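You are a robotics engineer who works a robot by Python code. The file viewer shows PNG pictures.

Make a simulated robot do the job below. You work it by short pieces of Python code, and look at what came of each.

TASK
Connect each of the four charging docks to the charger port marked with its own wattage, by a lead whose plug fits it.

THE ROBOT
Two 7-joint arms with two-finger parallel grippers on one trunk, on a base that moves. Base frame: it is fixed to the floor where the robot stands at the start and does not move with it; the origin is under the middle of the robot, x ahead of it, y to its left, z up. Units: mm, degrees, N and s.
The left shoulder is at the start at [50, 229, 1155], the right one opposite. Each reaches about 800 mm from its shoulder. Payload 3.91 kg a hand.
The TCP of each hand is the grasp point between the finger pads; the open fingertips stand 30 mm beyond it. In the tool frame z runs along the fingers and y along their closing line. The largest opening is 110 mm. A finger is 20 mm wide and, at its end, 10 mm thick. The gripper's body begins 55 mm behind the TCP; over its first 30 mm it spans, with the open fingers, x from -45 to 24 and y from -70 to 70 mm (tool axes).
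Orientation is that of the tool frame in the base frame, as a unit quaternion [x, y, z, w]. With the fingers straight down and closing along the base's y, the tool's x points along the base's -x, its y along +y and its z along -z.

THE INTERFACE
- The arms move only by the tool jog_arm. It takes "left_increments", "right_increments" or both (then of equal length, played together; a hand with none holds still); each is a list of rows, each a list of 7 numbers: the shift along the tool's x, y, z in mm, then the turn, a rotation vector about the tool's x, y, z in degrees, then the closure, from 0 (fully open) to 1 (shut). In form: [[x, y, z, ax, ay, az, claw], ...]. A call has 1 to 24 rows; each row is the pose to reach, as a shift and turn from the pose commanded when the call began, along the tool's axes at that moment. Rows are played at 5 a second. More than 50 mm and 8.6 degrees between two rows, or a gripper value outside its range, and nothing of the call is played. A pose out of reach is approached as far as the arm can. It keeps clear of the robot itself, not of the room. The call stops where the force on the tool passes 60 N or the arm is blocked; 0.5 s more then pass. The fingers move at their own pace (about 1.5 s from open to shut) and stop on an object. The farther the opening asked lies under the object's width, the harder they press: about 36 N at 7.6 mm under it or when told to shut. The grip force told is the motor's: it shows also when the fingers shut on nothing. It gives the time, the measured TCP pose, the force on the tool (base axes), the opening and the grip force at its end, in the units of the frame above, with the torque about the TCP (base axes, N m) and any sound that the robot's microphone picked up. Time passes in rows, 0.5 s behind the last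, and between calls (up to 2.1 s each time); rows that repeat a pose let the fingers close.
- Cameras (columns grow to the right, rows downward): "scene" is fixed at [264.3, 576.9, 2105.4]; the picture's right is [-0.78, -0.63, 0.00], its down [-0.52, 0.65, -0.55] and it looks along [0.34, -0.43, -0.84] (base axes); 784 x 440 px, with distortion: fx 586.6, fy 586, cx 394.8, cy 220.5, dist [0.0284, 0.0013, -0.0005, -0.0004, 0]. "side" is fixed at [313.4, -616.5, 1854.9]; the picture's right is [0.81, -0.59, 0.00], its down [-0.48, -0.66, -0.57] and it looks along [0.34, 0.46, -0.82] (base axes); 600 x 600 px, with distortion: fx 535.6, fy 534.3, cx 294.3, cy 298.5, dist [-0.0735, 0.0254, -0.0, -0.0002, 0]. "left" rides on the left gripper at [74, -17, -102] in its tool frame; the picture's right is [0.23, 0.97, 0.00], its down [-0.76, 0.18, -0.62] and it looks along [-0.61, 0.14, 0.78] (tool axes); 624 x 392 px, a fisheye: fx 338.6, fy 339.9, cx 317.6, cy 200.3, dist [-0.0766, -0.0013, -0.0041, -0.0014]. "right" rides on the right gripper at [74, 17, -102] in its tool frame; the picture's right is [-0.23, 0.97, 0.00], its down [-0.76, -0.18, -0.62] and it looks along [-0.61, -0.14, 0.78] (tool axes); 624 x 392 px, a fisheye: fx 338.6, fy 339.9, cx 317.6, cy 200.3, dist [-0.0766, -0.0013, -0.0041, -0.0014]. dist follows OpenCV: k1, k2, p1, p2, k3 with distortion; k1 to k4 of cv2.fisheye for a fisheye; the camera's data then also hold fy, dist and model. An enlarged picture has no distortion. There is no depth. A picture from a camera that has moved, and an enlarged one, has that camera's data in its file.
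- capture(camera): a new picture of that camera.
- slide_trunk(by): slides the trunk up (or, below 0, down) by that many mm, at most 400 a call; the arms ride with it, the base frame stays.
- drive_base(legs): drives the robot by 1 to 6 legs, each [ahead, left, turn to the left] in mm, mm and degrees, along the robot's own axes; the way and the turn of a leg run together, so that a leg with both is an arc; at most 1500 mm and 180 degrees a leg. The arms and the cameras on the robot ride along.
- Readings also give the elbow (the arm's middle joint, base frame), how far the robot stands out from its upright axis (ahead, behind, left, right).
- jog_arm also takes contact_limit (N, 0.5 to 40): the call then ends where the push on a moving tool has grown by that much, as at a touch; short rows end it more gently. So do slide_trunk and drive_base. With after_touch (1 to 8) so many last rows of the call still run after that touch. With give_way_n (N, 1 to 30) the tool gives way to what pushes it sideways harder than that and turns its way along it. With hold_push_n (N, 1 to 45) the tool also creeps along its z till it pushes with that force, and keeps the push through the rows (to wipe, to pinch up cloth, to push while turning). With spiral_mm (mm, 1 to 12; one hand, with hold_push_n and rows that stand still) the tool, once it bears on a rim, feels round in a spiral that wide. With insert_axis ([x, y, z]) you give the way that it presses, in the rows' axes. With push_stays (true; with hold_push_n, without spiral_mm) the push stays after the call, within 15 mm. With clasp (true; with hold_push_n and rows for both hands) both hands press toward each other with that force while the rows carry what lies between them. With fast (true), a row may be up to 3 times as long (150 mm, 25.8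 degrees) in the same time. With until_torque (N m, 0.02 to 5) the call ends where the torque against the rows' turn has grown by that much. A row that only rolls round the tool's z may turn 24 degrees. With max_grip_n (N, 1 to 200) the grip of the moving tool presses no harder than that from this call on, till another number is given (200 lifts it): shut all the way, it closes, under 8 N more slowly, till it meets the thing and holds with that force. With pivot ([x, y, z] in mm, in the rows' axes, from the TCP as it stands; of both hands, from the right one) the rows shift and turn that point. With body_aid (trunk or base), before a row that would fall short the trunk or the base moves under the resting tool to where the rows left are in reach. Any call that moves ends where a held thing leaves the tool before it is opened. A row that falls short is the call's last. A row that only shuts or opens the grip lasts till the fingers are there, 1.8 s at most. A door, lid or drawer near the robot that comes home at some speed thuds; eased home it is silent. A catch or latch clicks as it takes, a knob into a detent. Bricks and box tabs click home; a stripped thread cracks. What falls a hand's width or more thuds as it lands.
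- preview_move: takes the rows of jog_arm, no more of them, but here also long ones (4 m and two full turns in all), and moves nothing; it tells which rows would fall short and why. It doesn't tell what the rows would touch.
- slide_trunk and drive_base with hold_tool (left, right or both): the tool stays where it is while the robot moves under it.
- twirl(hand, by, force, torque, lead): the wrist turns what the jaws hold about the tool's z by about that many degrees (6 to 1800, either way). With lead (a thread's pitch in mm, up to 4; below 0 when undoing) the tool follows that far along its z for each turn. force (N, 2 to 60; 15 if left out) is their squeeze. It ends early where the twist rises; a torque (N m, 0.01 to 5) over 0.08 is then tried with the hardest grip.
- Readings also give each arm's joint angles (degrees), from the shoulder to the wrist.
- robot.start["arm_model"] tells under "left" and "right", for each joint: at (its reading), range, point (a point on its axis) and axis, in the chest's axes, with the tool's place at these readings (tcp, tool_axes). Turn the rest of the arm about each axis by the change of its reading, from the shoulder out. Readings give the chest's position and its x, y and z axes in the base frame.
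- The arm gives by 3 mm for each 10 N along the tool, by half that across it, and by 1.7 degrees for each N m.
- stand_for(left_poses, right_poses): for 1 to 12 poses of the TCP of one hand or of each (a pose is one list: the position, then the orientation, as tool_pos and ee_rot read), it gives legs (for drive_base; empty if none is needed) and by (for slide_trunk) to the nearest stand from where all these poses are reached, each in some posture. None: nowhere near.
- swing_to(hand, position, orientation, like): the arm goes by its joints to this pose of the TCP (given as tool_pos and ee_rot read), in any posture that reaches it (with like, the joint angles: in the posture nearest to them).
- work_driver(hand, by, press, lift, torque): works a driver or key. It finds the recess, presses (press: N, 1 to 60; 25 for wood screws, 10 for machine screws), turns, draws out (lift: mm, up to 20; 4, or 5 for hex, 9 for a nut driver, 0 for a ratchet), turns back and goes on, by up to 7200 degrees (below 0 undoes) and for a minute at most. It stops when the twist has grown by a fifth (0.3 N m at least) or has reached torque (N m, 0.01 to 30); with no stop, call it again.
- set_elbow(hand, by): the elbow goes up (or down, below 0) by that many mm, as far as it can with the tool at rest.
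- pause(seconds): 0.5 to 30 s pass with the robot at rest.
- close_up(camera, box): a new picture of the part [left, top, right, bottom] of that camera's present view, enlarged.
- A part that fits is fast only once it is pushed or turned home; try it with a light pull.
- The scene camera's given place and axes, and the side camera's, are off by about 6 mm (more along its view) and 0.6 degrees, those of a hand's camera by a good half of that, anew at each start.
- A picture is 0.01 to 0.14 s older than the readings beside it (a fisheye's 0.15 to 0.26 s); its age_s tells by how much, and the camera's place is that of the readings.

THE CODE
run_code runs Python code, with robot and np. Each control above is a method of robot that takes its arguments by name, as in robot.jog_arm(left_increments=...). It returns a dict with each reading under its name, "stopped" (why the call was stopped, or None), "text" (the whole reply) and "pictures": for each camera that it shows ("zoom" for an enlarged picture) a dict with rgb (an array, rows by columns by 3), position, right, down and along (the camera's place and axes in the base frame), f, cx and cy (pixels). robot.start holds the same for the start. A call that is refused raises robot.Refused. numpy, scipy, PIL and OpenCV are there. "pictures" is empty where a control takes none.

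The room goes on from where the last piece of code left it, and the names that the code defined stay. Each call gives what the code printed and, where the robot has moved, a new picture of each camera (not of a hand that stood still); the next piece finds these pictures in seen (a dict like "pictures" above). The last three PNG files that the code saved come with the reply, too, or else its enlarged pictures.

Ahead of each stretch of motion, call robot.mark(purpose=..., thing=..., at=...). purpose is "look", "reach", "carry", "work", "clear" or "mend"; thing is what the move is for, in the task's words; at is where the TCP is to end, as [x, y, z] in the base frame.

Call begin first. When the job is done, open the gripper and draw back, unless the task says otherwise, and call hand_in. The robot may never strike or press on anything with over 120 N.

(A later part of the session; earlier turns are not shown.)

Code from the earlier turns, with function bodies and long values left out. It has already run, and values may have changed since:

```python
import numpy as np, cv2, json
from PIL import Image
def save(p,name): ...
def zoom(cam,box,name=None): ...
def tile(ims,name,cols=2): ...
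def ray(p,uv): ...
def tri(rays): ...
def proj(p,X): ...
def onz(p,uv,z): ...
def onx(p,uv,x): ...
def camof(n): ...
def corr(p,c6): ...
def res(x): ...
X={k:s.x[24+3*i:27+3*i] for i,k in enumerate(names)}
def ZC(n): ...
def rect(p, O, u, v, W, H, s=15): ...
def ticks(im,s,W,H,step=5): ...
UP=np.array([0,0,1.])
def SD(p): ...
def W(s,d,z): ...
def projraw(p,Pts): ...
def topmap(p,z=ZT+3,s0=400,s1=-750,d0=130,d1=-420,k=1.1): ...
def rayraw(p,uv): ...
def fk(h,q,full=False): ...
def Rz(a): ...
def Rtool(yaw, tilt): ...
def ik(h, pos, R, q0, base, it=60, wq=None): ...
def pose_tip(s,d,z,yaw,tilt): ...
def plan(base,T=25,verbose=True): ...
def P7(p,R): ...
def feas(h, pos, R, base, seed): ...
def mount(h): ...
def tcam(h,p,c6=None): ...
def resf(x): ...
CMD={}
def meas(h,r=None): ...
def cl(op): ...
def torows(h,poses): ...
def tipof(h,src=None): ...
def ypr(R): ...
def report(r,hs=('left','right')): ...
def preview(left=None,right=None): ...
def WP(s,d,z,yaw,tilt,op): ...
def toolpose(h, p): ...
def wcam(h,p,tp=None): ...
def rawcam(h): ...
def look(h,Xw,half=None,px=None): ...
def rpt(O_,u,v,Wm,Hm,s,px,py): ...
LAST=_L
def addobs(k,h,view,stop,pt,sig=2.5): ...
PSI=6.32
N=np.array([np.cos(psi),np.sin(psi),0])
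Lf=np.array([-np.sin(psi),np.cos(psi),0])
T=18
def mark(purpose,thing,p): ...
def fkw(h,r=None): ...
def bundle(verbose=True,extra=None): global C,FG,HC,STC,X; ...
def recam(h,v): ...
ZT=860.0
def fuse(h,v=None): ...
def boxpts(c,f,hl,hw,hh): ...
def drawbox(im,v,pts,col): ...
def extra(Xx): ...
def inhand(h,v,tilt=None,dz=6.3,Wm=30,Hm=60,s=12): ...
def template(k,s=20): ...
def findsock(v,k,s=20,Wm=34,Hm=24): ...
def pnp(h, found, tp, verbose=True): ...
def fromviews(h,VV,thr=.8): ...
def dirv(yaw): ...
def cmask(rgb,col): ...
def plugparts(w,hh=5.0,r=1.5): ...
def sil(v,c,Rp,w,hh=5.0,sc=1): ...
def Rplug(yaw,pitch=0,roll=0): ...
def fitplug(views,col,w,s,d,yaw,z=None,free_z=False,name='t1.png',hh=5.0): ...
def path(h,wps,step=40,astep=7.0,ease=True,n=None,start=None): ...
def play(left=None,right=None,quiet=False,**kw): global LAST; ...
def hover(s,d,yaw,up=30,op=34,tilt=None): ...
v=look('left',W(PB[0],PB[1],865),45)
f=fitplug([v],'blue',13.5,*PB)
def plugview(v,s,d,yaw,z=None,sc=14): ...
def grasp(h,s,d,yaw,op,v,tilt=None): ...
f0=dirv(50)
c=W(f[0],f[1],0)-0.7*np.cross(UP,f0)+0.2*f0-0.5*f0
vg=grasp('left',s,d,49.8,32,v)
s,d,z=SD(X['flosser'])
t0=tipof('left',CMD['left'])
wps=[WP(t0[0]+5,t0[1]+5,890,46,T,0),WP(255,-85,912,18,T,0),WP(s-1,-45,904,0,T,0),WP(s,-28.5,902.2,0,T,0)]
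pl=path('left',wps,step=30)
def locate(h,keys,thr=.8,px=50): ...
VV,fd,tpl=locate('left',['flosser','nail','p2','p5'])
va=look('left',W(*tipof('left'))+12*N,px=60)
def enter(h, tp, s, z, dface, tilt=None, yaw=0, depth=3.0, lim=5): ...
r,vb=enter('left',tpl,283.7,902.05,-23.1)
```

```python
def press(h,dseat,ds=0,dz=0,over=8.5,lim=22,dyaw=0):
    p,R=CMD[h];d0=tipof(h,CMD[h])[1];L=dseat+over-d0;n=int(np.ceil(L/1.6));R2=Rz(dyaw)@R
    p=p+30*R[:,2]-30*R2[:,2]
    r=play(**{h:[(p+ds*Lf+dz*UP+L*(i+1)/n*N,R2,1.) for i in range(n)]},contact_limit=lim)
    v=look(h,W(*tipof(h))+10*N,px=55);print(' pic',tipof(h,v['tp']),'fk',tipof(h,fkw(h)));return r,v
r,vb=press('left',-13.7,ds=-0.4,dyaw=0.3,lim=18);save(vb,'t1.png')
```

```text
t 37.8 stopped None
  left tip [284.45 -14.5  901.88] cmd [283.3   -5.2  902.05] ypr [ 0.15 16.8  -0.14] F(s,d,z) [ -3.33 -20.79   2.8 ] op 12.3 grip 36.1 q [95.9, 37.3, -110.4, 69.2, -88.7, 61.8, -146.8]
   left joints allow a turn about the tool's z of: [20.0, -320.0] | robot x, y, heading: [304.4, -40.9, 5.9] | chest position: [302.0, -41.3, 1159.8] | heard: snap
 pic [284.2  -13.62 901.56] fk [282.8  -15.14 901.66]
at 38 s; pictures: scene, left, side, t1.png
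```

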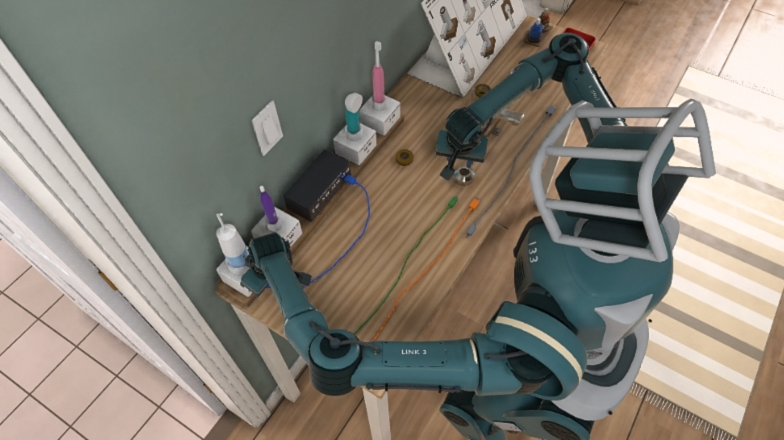

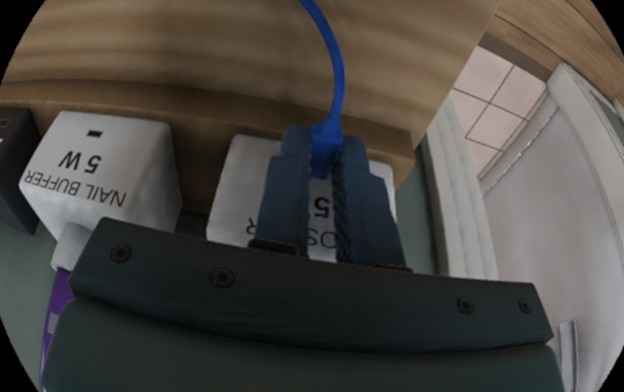

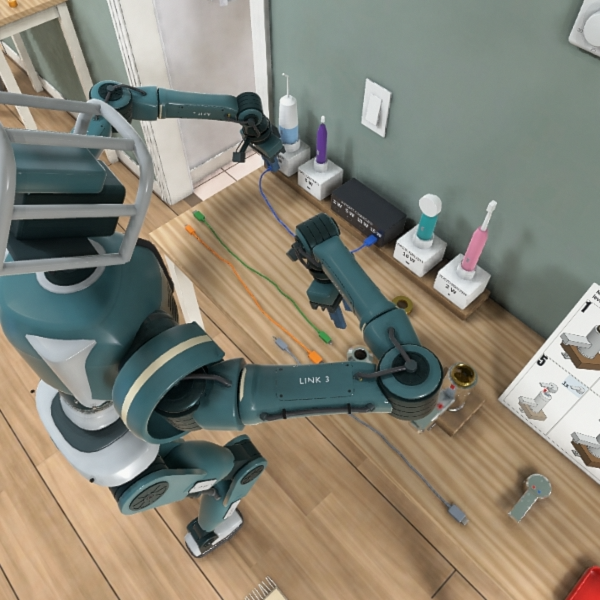

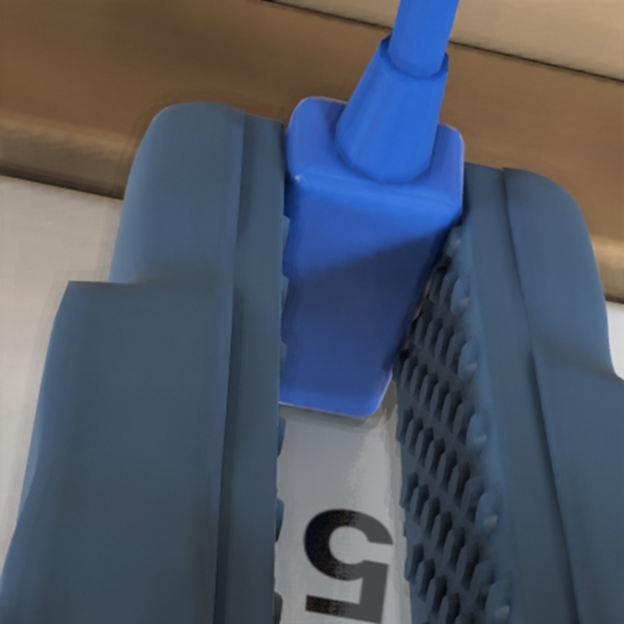

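```python
def tug(h,thing,pull=3.0):
    p,R=CMD[h];F=-np.dot(LAST[h+'_ft_force'],N);back=(F+pull)/2.25
    mark('work',thing+': light pull',p-back*N)
    r=play(**{h:[(p-k*back*N,R,1.) for k in (.45,.85,1,1,1)]})
    v=look(h,W(*tipof(h))+10*N,px=55);print(' pic',tipof(h,v['tp']),'fk',tipof(h,fkw(h)));return r,v
r,vb=tug('left','blue lead, barrel plug');save(vb,'t1.png')
VV,fd,tpl=locate('left',['nail'])
Image.fromarray(inhand('left',vb)).save('t2.png')
vgA=look('scene',X['greenA'],px=60);vgB=look('side',X['greenA'],px=50)
f=fitplug([vgB],'green',17.5,*SD(X['greenA'])[:2],89,name='t3.png')
```

```text
t 38.9 stopped None
  left tip [282.74 -13.64 900.18] cmd [283.3  -15.77 902.05] ypr [ 0.16 18.09 -0.1 ] F(s,d,z) [-3.32  3.66 -0.9 ] op 12.3 grip 35.6 q [97.3, 38.4, -112.7, 71.8, -89.2, 59.3, -144.9]
   left joints allow a turn about the tool's z of: [20.0, -310.0] | robot x, y, heading: [304.6, -40.9, 5.8] | chest position: [305.7, -40.7, 1161.1]
 pic [283.68 -14.07 900.66] fk [283.82 -13.78 901.56]
nail 1.0; 
 fk [283.82 -13.78 901.56] cmd [283.3  -15.77 902.05]
 pnp tip [283.36 -13.43 902.04] read [283.73 -13.98 900.96] ypr [ 0.13 18.17 -0.09] sd [1.82 1.17 1.36] res [-0.  0.]
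green s,d,yaw,z [ 305.59 -245.78   88.12  864.3 ]
at 39 s; pictures: scene, side, t1.png, t2.png, t3.png
```

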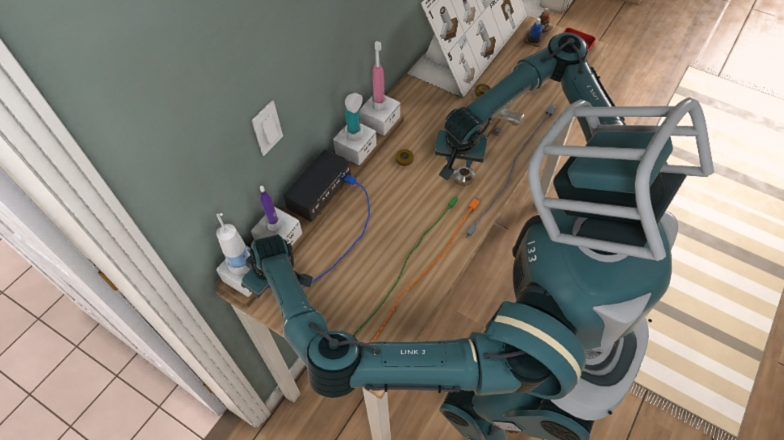

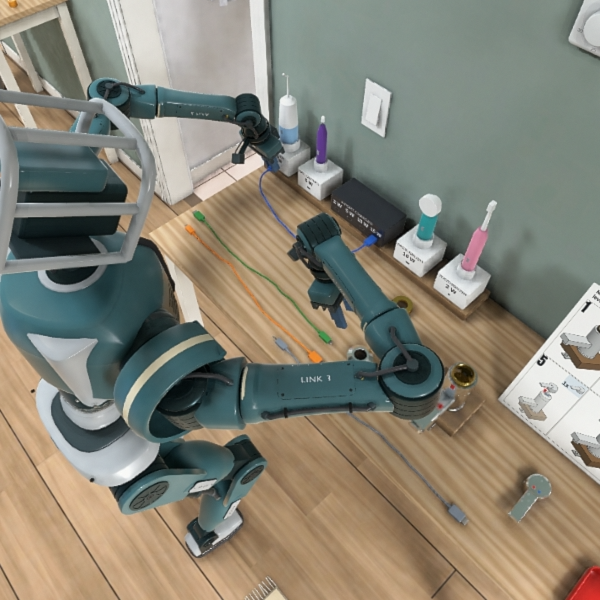

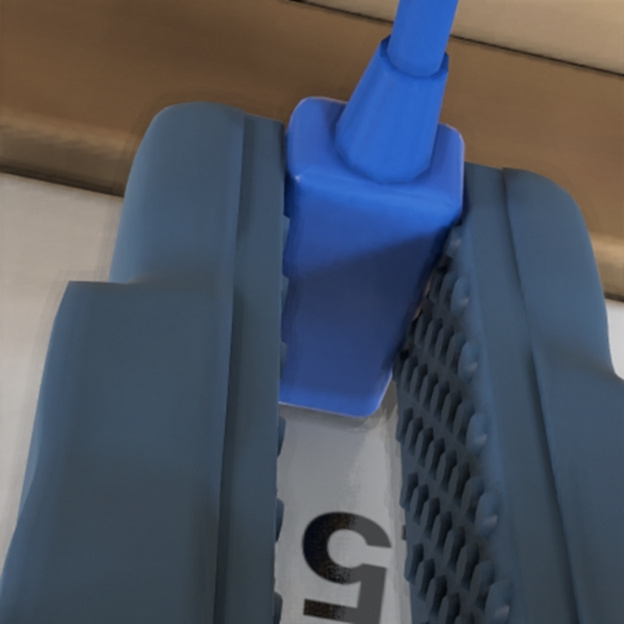

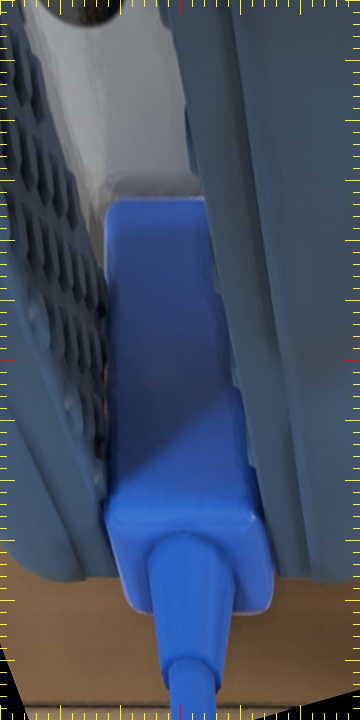

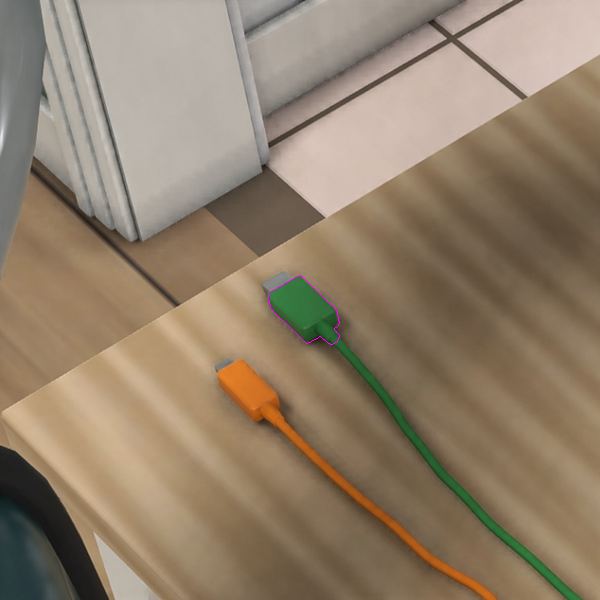

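```python
def release(h,thing,op,ds=0):
    p,R=CMD[h];F=np.array(LAST[h+'_ft_force']);p=p+F/2.4
    mark('clear',thing,p-R[:,2]*30)
    play(**{h:[(p,R,cl(op))]},quiet=True)
    return (p-R[:,2]*30,R,cl(op+2))
w0=release('left','blue lead, barrel plug',26)
PG=(305.1,-246.1,88.5);hv=hover(*PG,op=35)
pl=path('left',[w0,WP(290,-130,965,35,T,35),(hv[0]-hv[1][:,2]*30+5*N,Rtool(PSI+80,T),cl(35)),hv]);print(len(pl))
mark('reach','green lead, USB plug',pose_tip(PG[0],PG[1],ZT+4,PG[2],T)[0])
r=play(left=pl)
v=look('left',W(PG[0],PG[1],865),45);print(tipof('left',v['tp']),tipof('left',fkw('left')))
Image.fromarray(plugview(v,*PG)).save('t1.png')
```

```text
18
t 43.5 stopped None
  left tip [ 296.87 -246.08  892.41] cmd [ 295.83 -246.34  892.53] ypr [88.34 18.24 -0.09] F(s,d,z) [ 0.08  0.21 -0.2 ] op 35.0 grip 0.0 q [105.7, 51.2, -121.0, 116.8, -98.2, 85.2, -26.7]
   left joints allow a turn about the tool's z of: [140.0, -200.0] | robot x, y, heading: [304.5, -40.8, 5.8] | chest position: [304.0, -40.5, 1161.3]
[ 296.44 -246.64  892.33] [ 297.93 -246.71  891.62]
at 44 s; pictures: scene, left, side, t1.png
```

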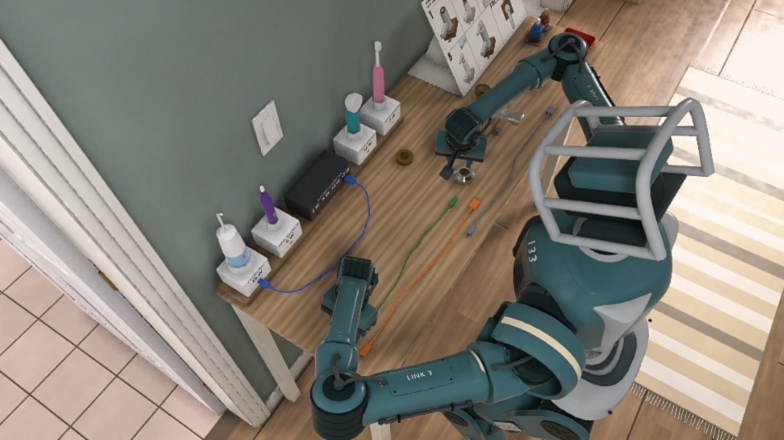

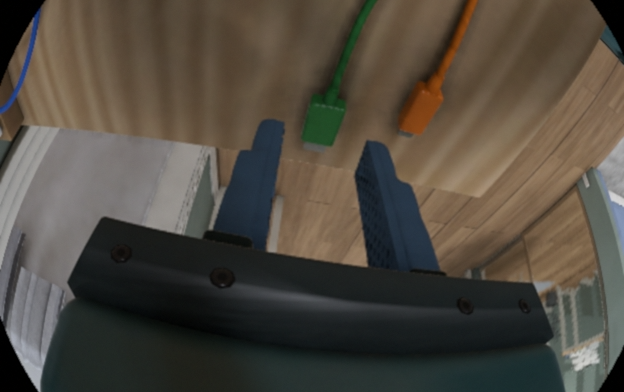

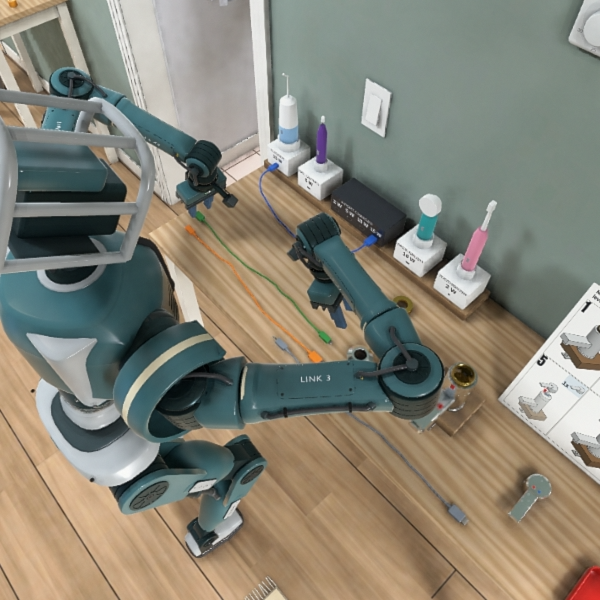

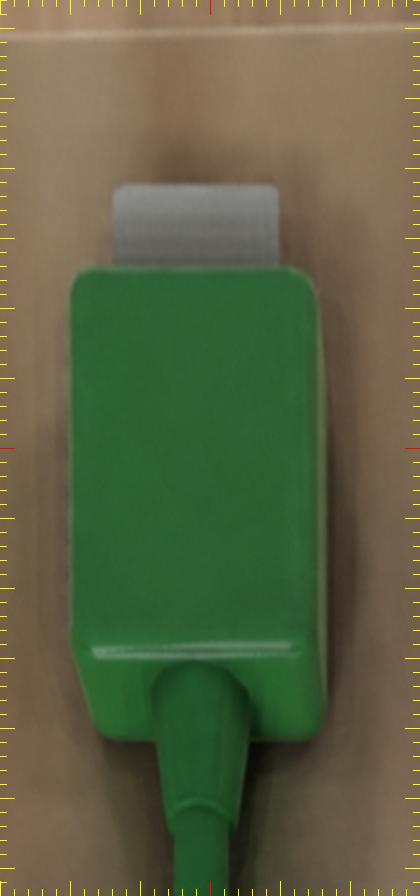

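```python
def adj(P3,xc,yfront,dyaw=0,sc=14):
    f0=dirv(P3[2]);c=W(P3[0],P3[1],0)-(xc-210)/sc*np.cross(UP,f0)+((448-yfront)/sc+0.9-14)*f0
    s,d,_=SD(c);return (s,d,P3[2]+dyaw)
g=adj(PG,194,268);print(g)
vgl=grasp('left',*g,33,v)
PS=(*SD(X['greenS'])[:2],-91.2);hv=hover(*PS,op=30)
CMD['right']=fuse('right')
pr=path('right',[(hv[0]-hv[1][:,2]*30,Rtool(PSI-86,T),cl(31)),hv]);print(len(pr))
mark('reach','green lead, flat plug',pose_tip(PS[0],PS[1],ZT+4,PS[2],T)[0])
r=play(right=pr)
v=look('right',W(PS[0],PS[1],865),45);print(tipof('right',v['tp']),tipof('right',fkw('right')))
tile([plugview(v,*PS),inhand('left',vgl)],'t1.png')
```

```text
(np.float64(304.88714259057207), np.float64(-247.2488227731326), 88.5)
!! deviation/stop
stopped in row 9 (left hand): the force on the tool changed by as much as was asked; the commanded pose now lies on the row's line, as far along as the tool got
touch [ 306.88 -247.83  863.03] [ 306.35 -247.64  863.24] [-0.3, -0.6, 0.9]
t 47.5 stopped None
  left tip [ 307.06 -247.71  864.03] cmd [ 306.68 -247.64  863.76] ypr [88.16 17.76  0.29] F(s,d,z) [0.07 0.31 0.4 ] op 16.9 grip 35.9 q [102.3, 51.9, -122.4, 115.5, -101.4, 82.3, -27.3]
   left joints allow a turn about the tool's z of: [140.0, -200.0] | robot x, y, heading: [304.5, -40.8, 5.8] | chest position: [304.0, -40.4, 1161.3]
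8
t 49.6 stopped None
  right tip [-157.63 -258.74  890.18] cmd [-157.19 -258.38  892.53] ypr [-90.96  18.09   0.13] F(s,d,z) [-0.55  0.44  0.  ] op 30.7 grip 0.1 q [88.9, 34.1, -100.3, 113.5, -98.3, 98.1, -9.1]
   right joints allow a turn about the tool's z of: [180.0, -160.0] | robot x, y, heading: [304.5, -40.8, 5.8] | chest position: [304.0, -40.4, 1161.3]
[-157.14 -258.3   891.21] [-157.54 -259.4   891.36]
at 50 s; pictures: scene, right, left, side, t1.png
```

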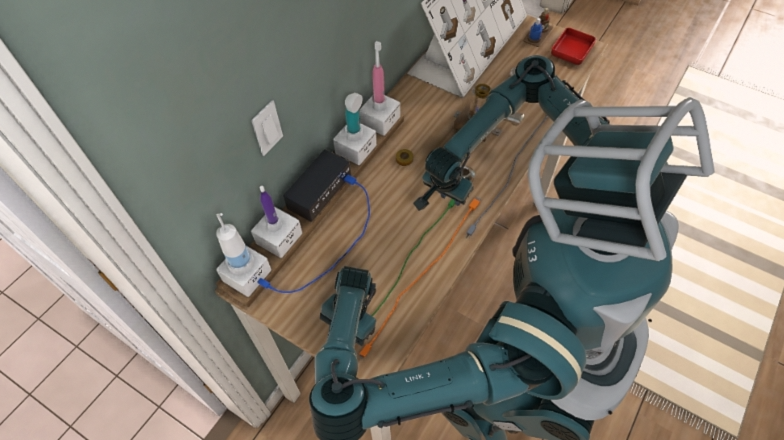

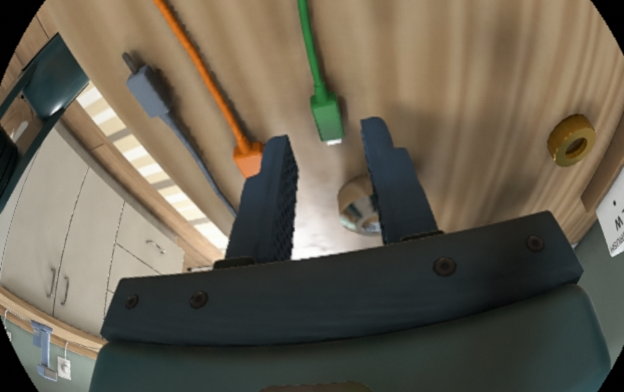

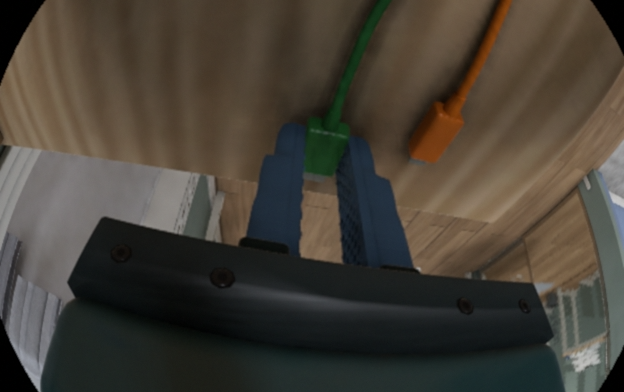

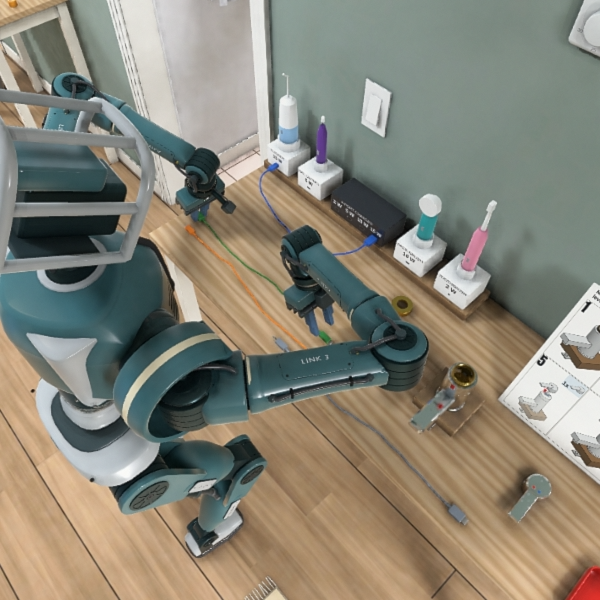

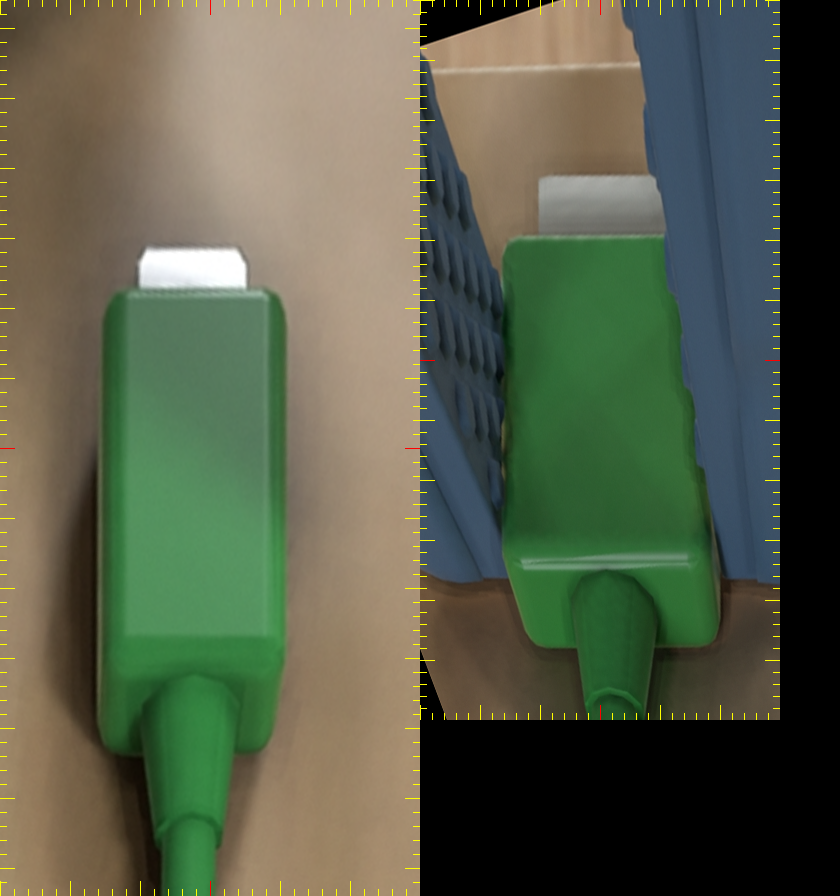

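```python
g=adj(PS,197,290+14);print(g)
vgr=grasp('right',*g,29,v)
tile([inhand('right',vgr),inhand('left',vgl)],'t1.png')
```

```text
(np.float64(-163.6652609018433), np.float64(-257.59013715242605), -91.2)
!! deviation/stop
stopped in row 10 (right hand): the force on the tool changed by as much as was asked; the commanded pose now lies on the row's line, as far along as the tool got
touch [-163.88 -257.59  862.41] [-163.99 -258.4   862.77] [0.1, -0.2, 0.1]
t 53.7 stopped None
  right tip [-164.73 -256.75  864.05] cmd [-163.8  -257.89  863.14] ypr [-91.41  17.9   -0.61] F(s,d,z) [-0.51  0.04  0.8 ] op 12.2 grip 36.4 q [86.1, 34.6, -102.1, 111.9, -101.2, 95.7, -10.1]
   right joints allow a turn about the tool's z of: [180.0, -160.0] | robot x, y, heading: [304.5, -40.8, 5.8] | chest position: [304.0, -40.5, 1161.3]
at 54 s; pictures: scene, right, side, t1.png
```

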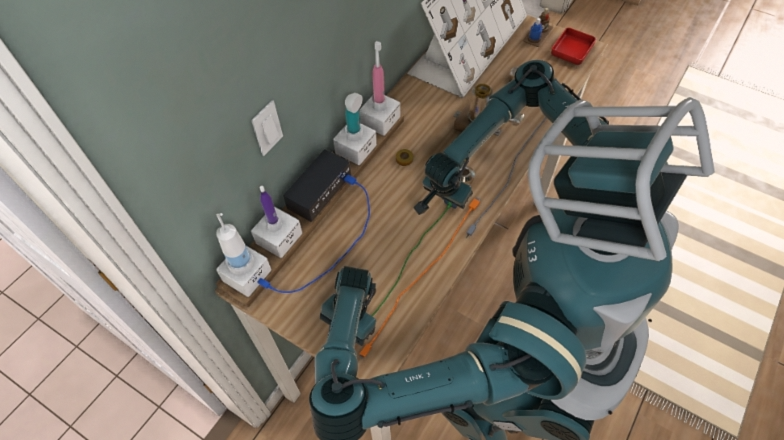

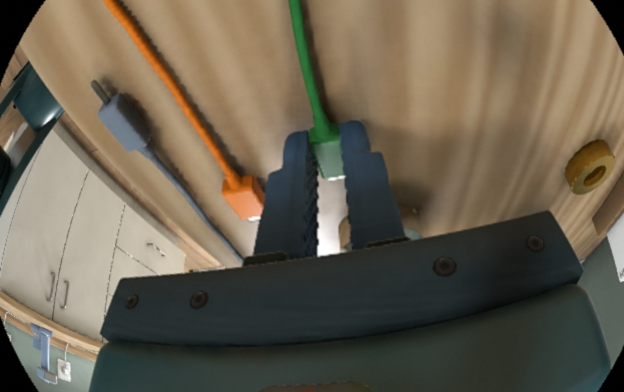

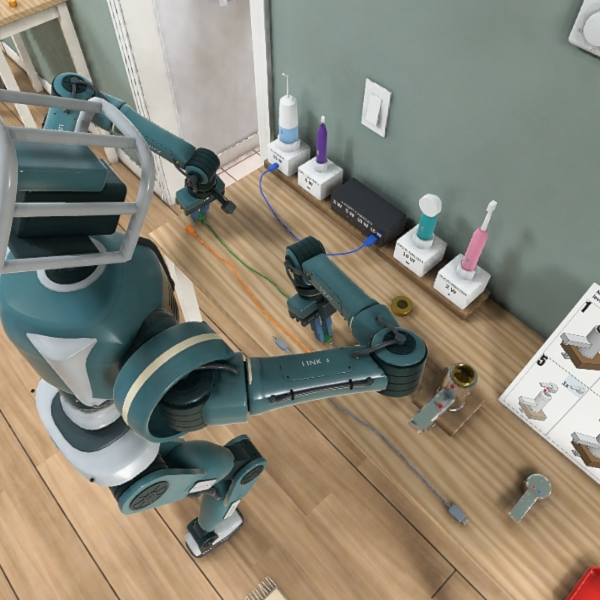

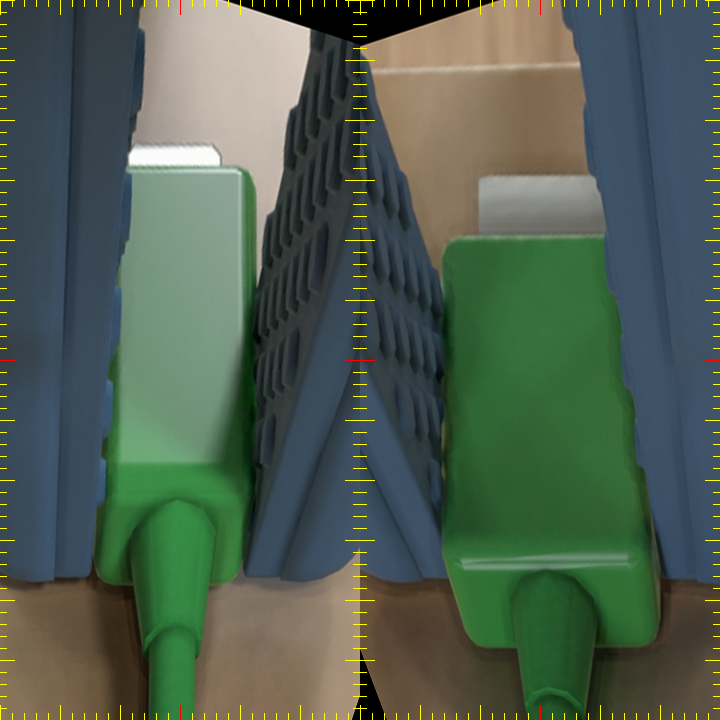

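```python
def approach(s,dstop,z,tilt=None,back=26):
    tilt=T if tilt is None else tilt
    return [WP(s,dstop-back*k,z,0,tilt,0) for k in (.6,.3,.1,.02,0)]
def carry(h,wps,s,dstop,z,tilt=None,step=32,n=None):
    tilt=T if tilt is None else tilt
    return path(h,wps+[WP(s,dstop-26,z+1,0,tilt,0)],step=step,ease=False,n=n)+approach(s,dstop,z,tilt)
s,d,z=SD(X['p10'])
pl=carry('left',[WP(297,-243,893,86,T,0),WP(215,-185,945,55,T,0),WP(70,-110,945,18,T,0),WP(s+5,-68,920,2,T,0)],s+0.3,-25.4,902.0)
pr=path('right',[WP(-162,-254,890,-89,T,0),WP(-185,-205,935,-60,T,0),WP(-215,-140,935,-25,T,0)],n=len(pl)-4);print(len(pl),len(pr))
preview(left=pl,right=pr)
mark('carry','green lead, USB plug to the 10 W port',pl[-1][0])
r=play(left=pl,right=pr)
VV,fd,tpl=locate('left',['nail','p2','p5','p10','face'])
va=look('left',W(*tipof('left'))+12*N,px=60);save(va,'t1.png')
tile([ticks(rect(wcam('left',va,tpl),X['p10'],-Lf,-UP,30,30,20),20,30,30),inhand('left',va)],'t2.png',2)
```

```text
22 18
every row is in reach
t 58.5 stopped None
  left tip [-22.26 -25.83 901.61] cmd [-21.77 -25.4  902.  ] ypr [-0.16 17.63  0.09] F(s,d,z) [ 0.54 -0.34  0.3 ] op 16.9 grip 36.1 q [91.1, -3.5, -105.0, 50.0, -94.2, 68.9, -123.6]
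  right tip [-215.56 -138.98  935.92] cmd [-215. -140.  935.] ypr [-25.54  17.73   0.08] F(s,d,z) [ 0.23 -0.28  0.6 ] op 12.2 grip 35.9 q [94.5, 46.9, -99.1, 106.2, -106.5, 82.1, -93.3]
   left joints allow a turn about the tool's z of: [40.0, -290.0] | right joints allow a turn about the tool's z of: [270.0, -80.0] | robot x, y, heading: [304.5, -40.8, 5.8] | chest position: [305.4, -40.7, 1164.7]
nail 1.0; p2 0.99; p5 0.41; p10 0.76; face 0.99; 
 fk [-22.47 -25.53 903.46] cmd [-21.77 -25.4  902.  ]
 pnp tip [-21.92 -26.31 901.51] read [-22.59 -25.74 902.19] ypr [-0.11 17.58 -0.2 ] sd [0.08 0.15 0.09] res [-0.4 -0.2  0.5  0.1 -0.1  0.1]
at 59 s; pictures: scene, right, left, side, t1.png, t2.png
```

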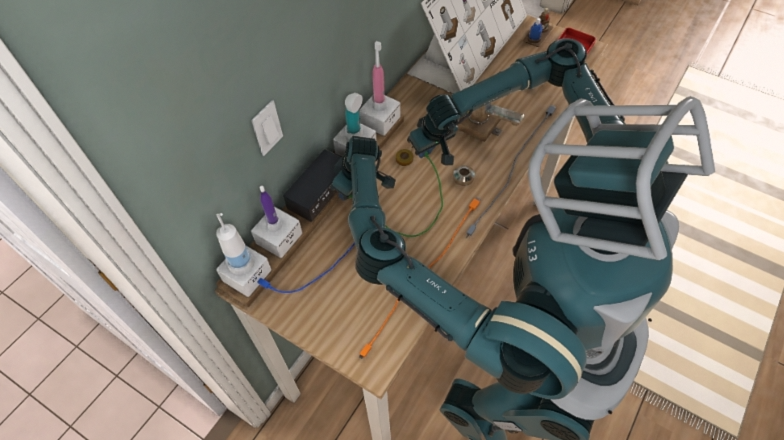

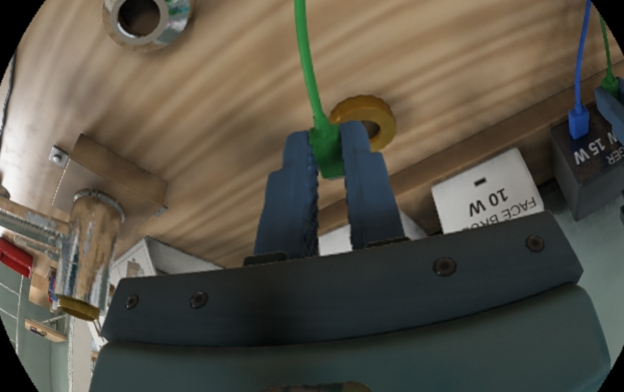

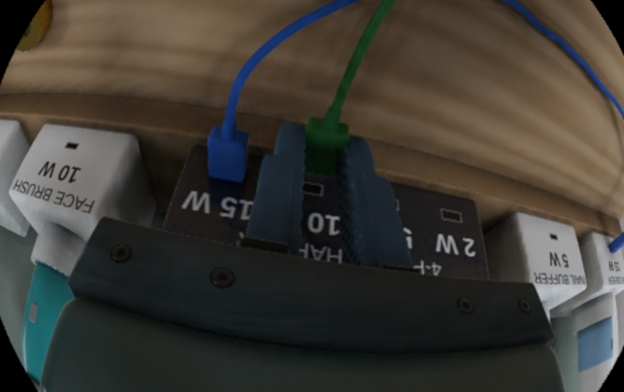

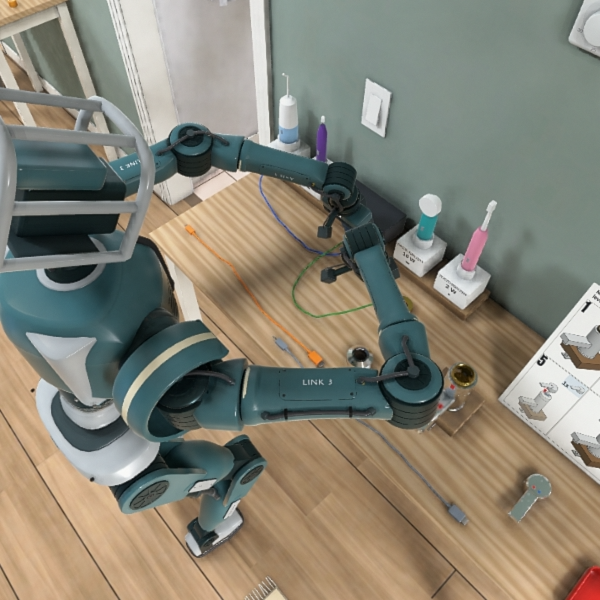

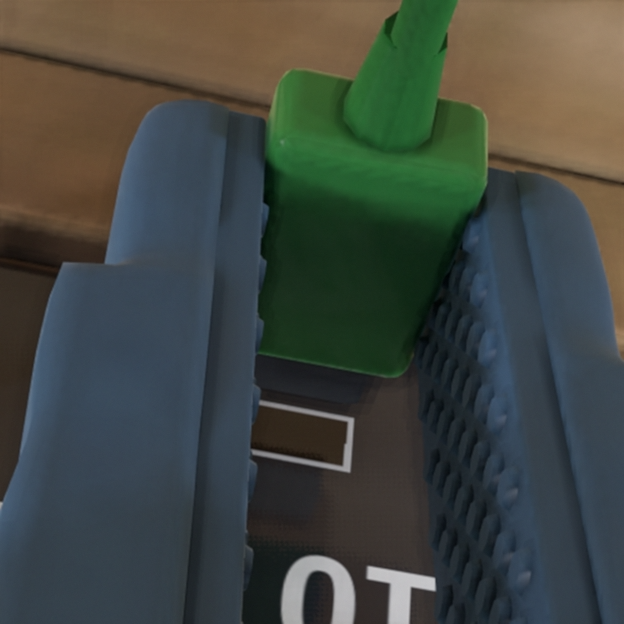

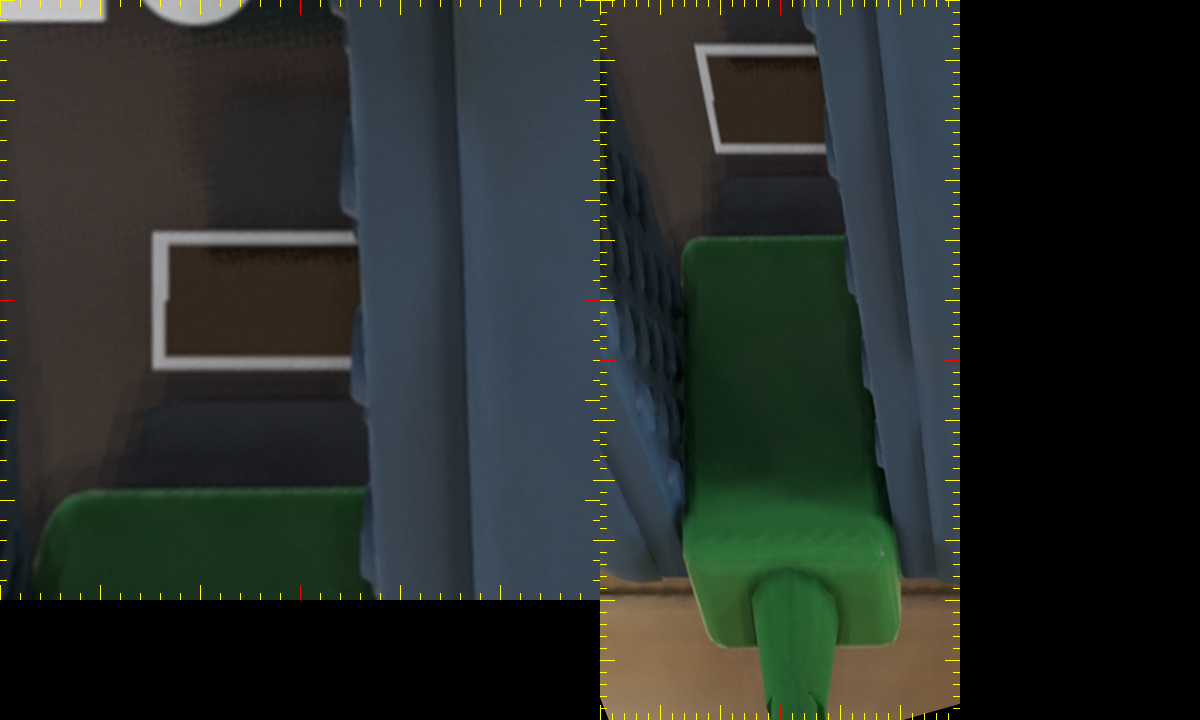

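```python
def enter(h,tp,s,z,dface,depth=3.0,lim=5):
    # shift the commanded pose by what the true pose lacks; keep the orientation
    t=tipof(h,tp);p,R=CMD[h];p=p+(W(*t)-W(*tipof(h,CMD[h])));CMD[h]=(p,R);d0=t[1]
    q=p+(s-t[0])*Lf+(z-t[2])*UP
    ds=[d0+0.4*(dface-d0),d0+0.75*(dface-d0),dface-0.3]+list(np.arange(dface+1,dface+depth+0.1,1.0))
    r=play(**{h:[(q+(d-d0)*N,R,1.) for d in ds]},contact_limit=lim)
    v=look(h,W(*tipof(h))+10*N,px=55);print(' pic',tipof(h,v['tp']),'fk',tipof(h,fkw(h)));return r,v
mark('work','green lead, USB plug into the 10 W port',WP(-21.7,-10.2,902,0,T,0)[0])
r,vb=enter('left',tpl,-21.7,902.1,-19.4);save(vb,'t1.png')
```

```text
!! deviation/stop
t 60.6 stopped stopped in row 6 (left hand): the force on the tool changed by as much as was asked; the commanded pose now lies on the row's line, as far along as the tool got
  left tip [-22.41 -19.   902.01] cmd [-22.42 -18.12 902.48] ypr [-0.16 17.63  0.09] F(s,d,z) [-0.4  -0.95  0.3 ] op 16.9 grip 35.4 q [90.4, -5.1, -104.6, 45.7, -93.6, 69.0, -126.4]
   left joints allow a turn about the tool's z of: [40.0, -300.0] | robot x, y, heading: [304.5, -40.9, 5.8] | chest position: [305.4, -40.7, 1164.7] | stopped in row 6 (left hand): the force on the tool changed by as much as was asked; the commanded pose now lies on the row's line, as far along as the tool got
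 pic [-22.85 -17.68 901.8 ] fk [-22.44 -17.24 902.95]
at 61 s; pictures: scene, left, side, t1.png
```

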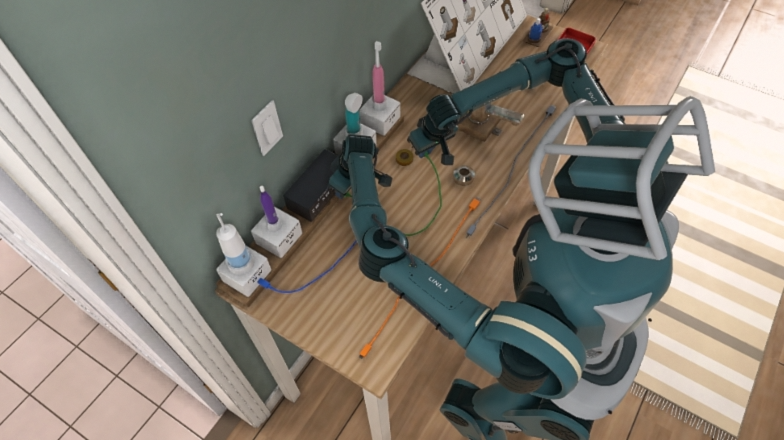

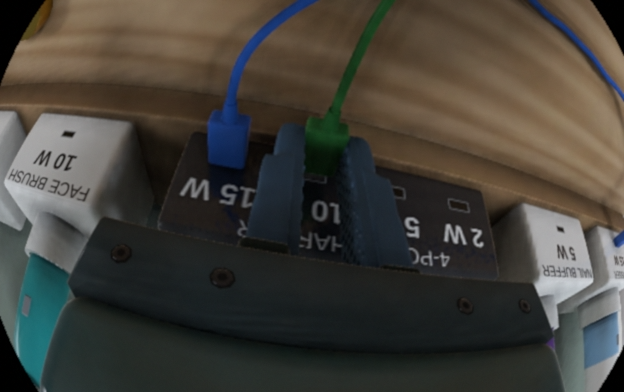

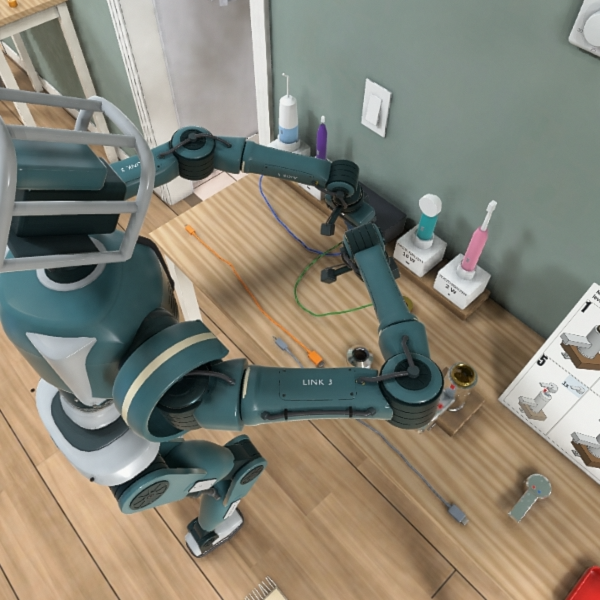

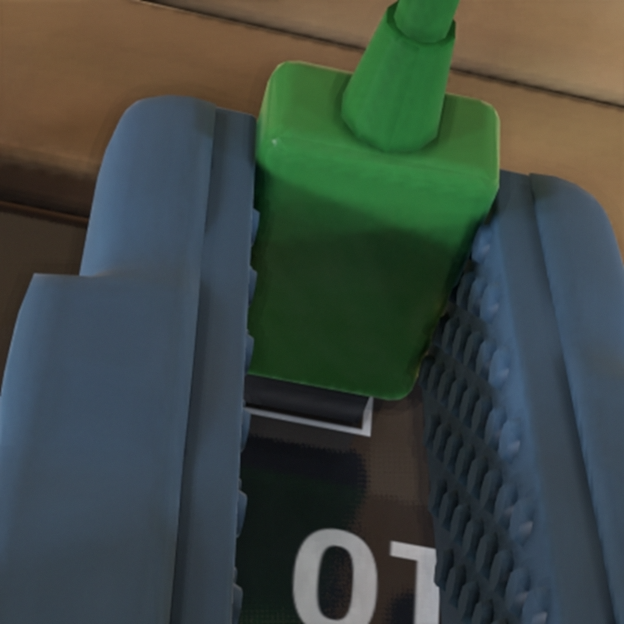

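```python
VV,fd,tpl=locate('left',['nail','p2','face'])
tile([ticks(rect(wcam('left',vb,tpl),X['p10'],-Lf,-UP,24,16,30),30,24,16)],'t2.png',1)
```

```text
nail 1.0; p2 0.99; face 1.0; 
 fk [-22.44 -17.24 902.95] cmd [-22.42 -18.12 902.48]
 pnp tip [-21.63 -17.45 902.83] read [-22.71 -17.52 902.19] ypr [-0.13 17.56 -0.18] sd [0.08 0.15 0.08] res [-0.4 -0.1  0.6 -0.2 -0.1  0.2]
at 61 s; pictures: t2.png
```

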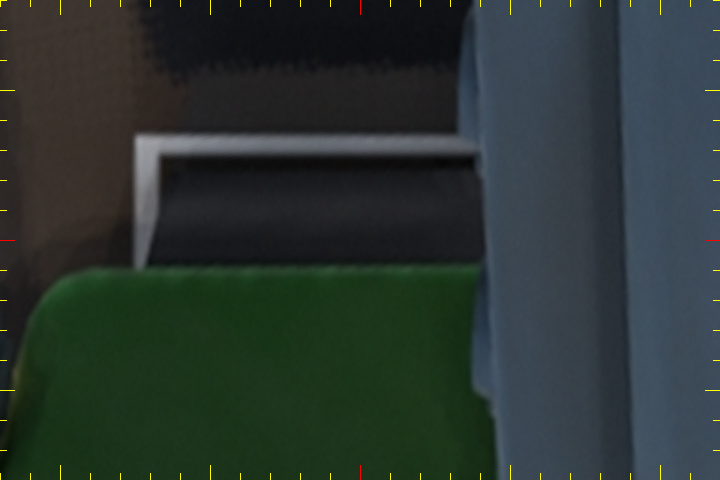

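```python
CMD['left']=tpl
r,vb=press('left',-10.2,ds=-0.4,dz=-0.5,over=8,lim=20);save(vb,'t1.png')
```

```text
!! deviation/stop
t 63.4 stopped stopped in row 10 (left hand): the force on the tool changed by as much as was asked; the commanded pose now lies on the row's line, as far along as the tool got
  left tip [-22.62 -12.13 902.1 ] cmd [-22.42 -11.34 902.77] ypr [-0.03 16.94  0.22] F(s,d,z) [ 3.06 -4.89  2.2 ] op 16.9 grip 36.6 q [89.7, -7.2, -104.1, 40.5, -92.7, 69.7, -129.7]
   left joints allow a turn about the tool's z of: [40.0, -300.0] | robot x, y, heading: [304.7, -40.9, 5.8] | chest position: [304.9, -40.6, 1164.7] | heard: snap | stopped in row 10 (left hand): the force on the tool changed by as much as was asked; the commanded pose now lies on the row's line, as far along as the tool got
 pic [-22.74 -11.56 901.87] fk [-22.22 -10.55 903.44]
at 63 s; pictures: scene, left, side, t1.png
```

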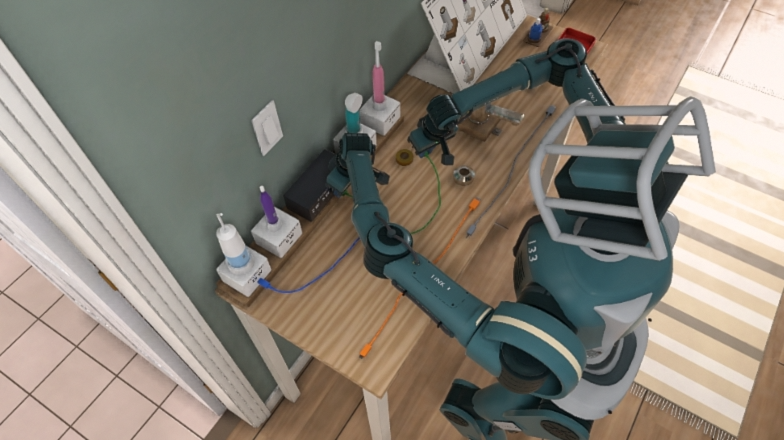

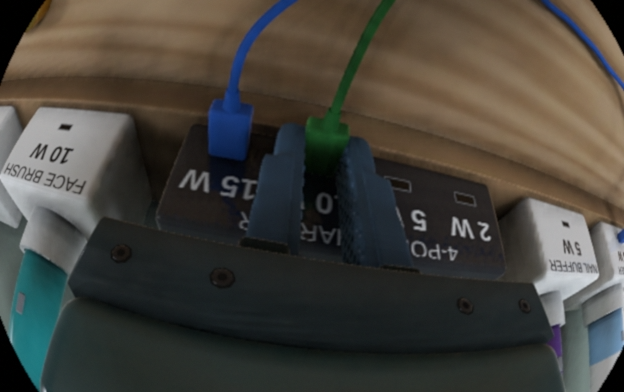

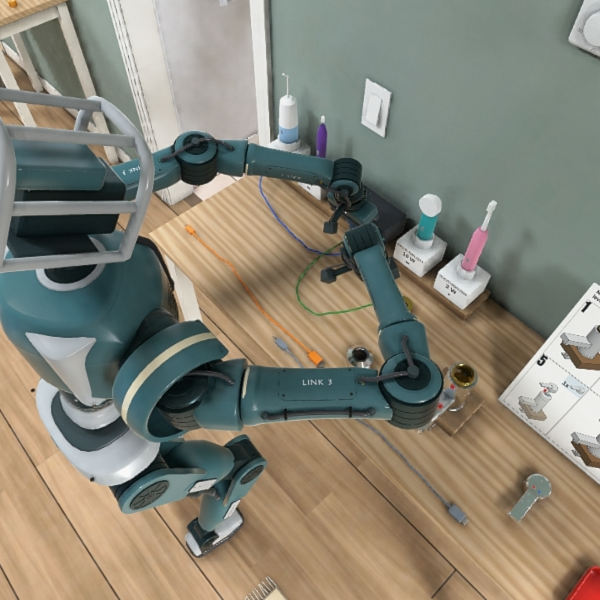

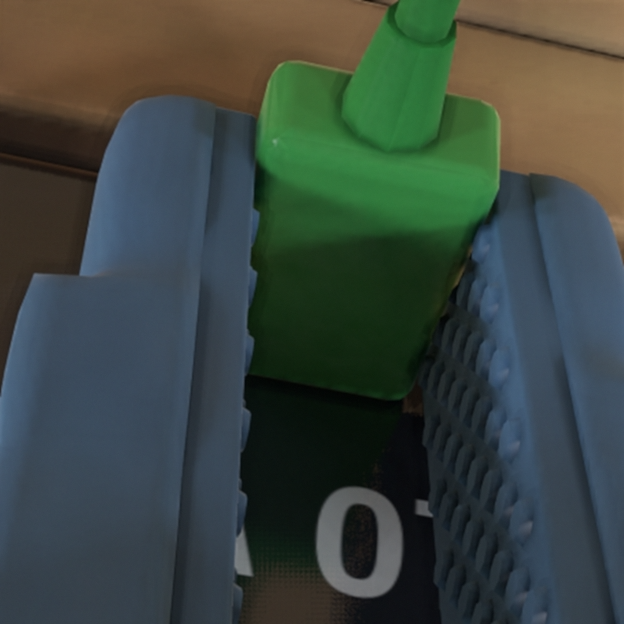

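```python
p,R=CMD['left'];CMD['left']=(p+0.8*Lf,R)
p,R=CMD['left'];CMD['left']=(p-0.8*Lf,R)
def tug(h,thing,pull=3.0):
    p,R=CMD[h];Fv=np.array(LAST[h+'_ft_force']);F=-np.dot(Fv,N);back=(F+pull)/2.25
    side=np.dot(Fv,Lf)/4*Lf
    mark('work',thing+': light pull',p-back*N)
    r=play(**{h:[(p-k*back*N+k*side,R,1.) for k in (.45,.85,1,1,1)]})
    v=look(h,W(*tipof(h))+10*N,px=55);print(' pic',tipof(h,v['tp']),'fk',tipof(h,fkw(h)));return r,v
r,vb=tug('left','green lead, USB plug')
VV,fd,tpl=locate('left',['nail','p2','face'])
tile([inhand('left',vb),inhand('right',look('right',W(*tipof('right')),px=50))],'t1.png')
```

```text
t 64.5 stopped None
  left tip [-22.42 -11.21 901.98] cmd [-21.65 -14.85 902.77] ypr [-0.1  18.08 -0.29] F(s,d,z) [-3.32  4.56  0.5 ] op 16.9 grip 35.8 q [90.1, -5.7, -104.5, 43.8, -93.7, 68.4, -127.5]
   left joints allow a turn about the tool's z of: [40.0, -300.0] | robot x, y, heading: [304.6, -40.9, 5.8] | chest position: [305.8, -40.9, 1164.7]
 pic [-22.51 -11.37 901.69] fk [-22.28 -10.62 902.97]
nail 1.0; p2 0.99; face 1.0; 
 fk [-22.28 -10.62 902.97] cmd [-21.65 -14.85 902.77]
 pnp tip [-21.94 -11.02 902.64] read [-22.45 -11.11 902.12] ypr [-0.17 18.13 -0.35] sd [0.08 0.13 0.07] res [-0.3  0.   0.4 -0.1 -0.1  0.1]
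at 65 s; pictures: scene, side, t1.png
```

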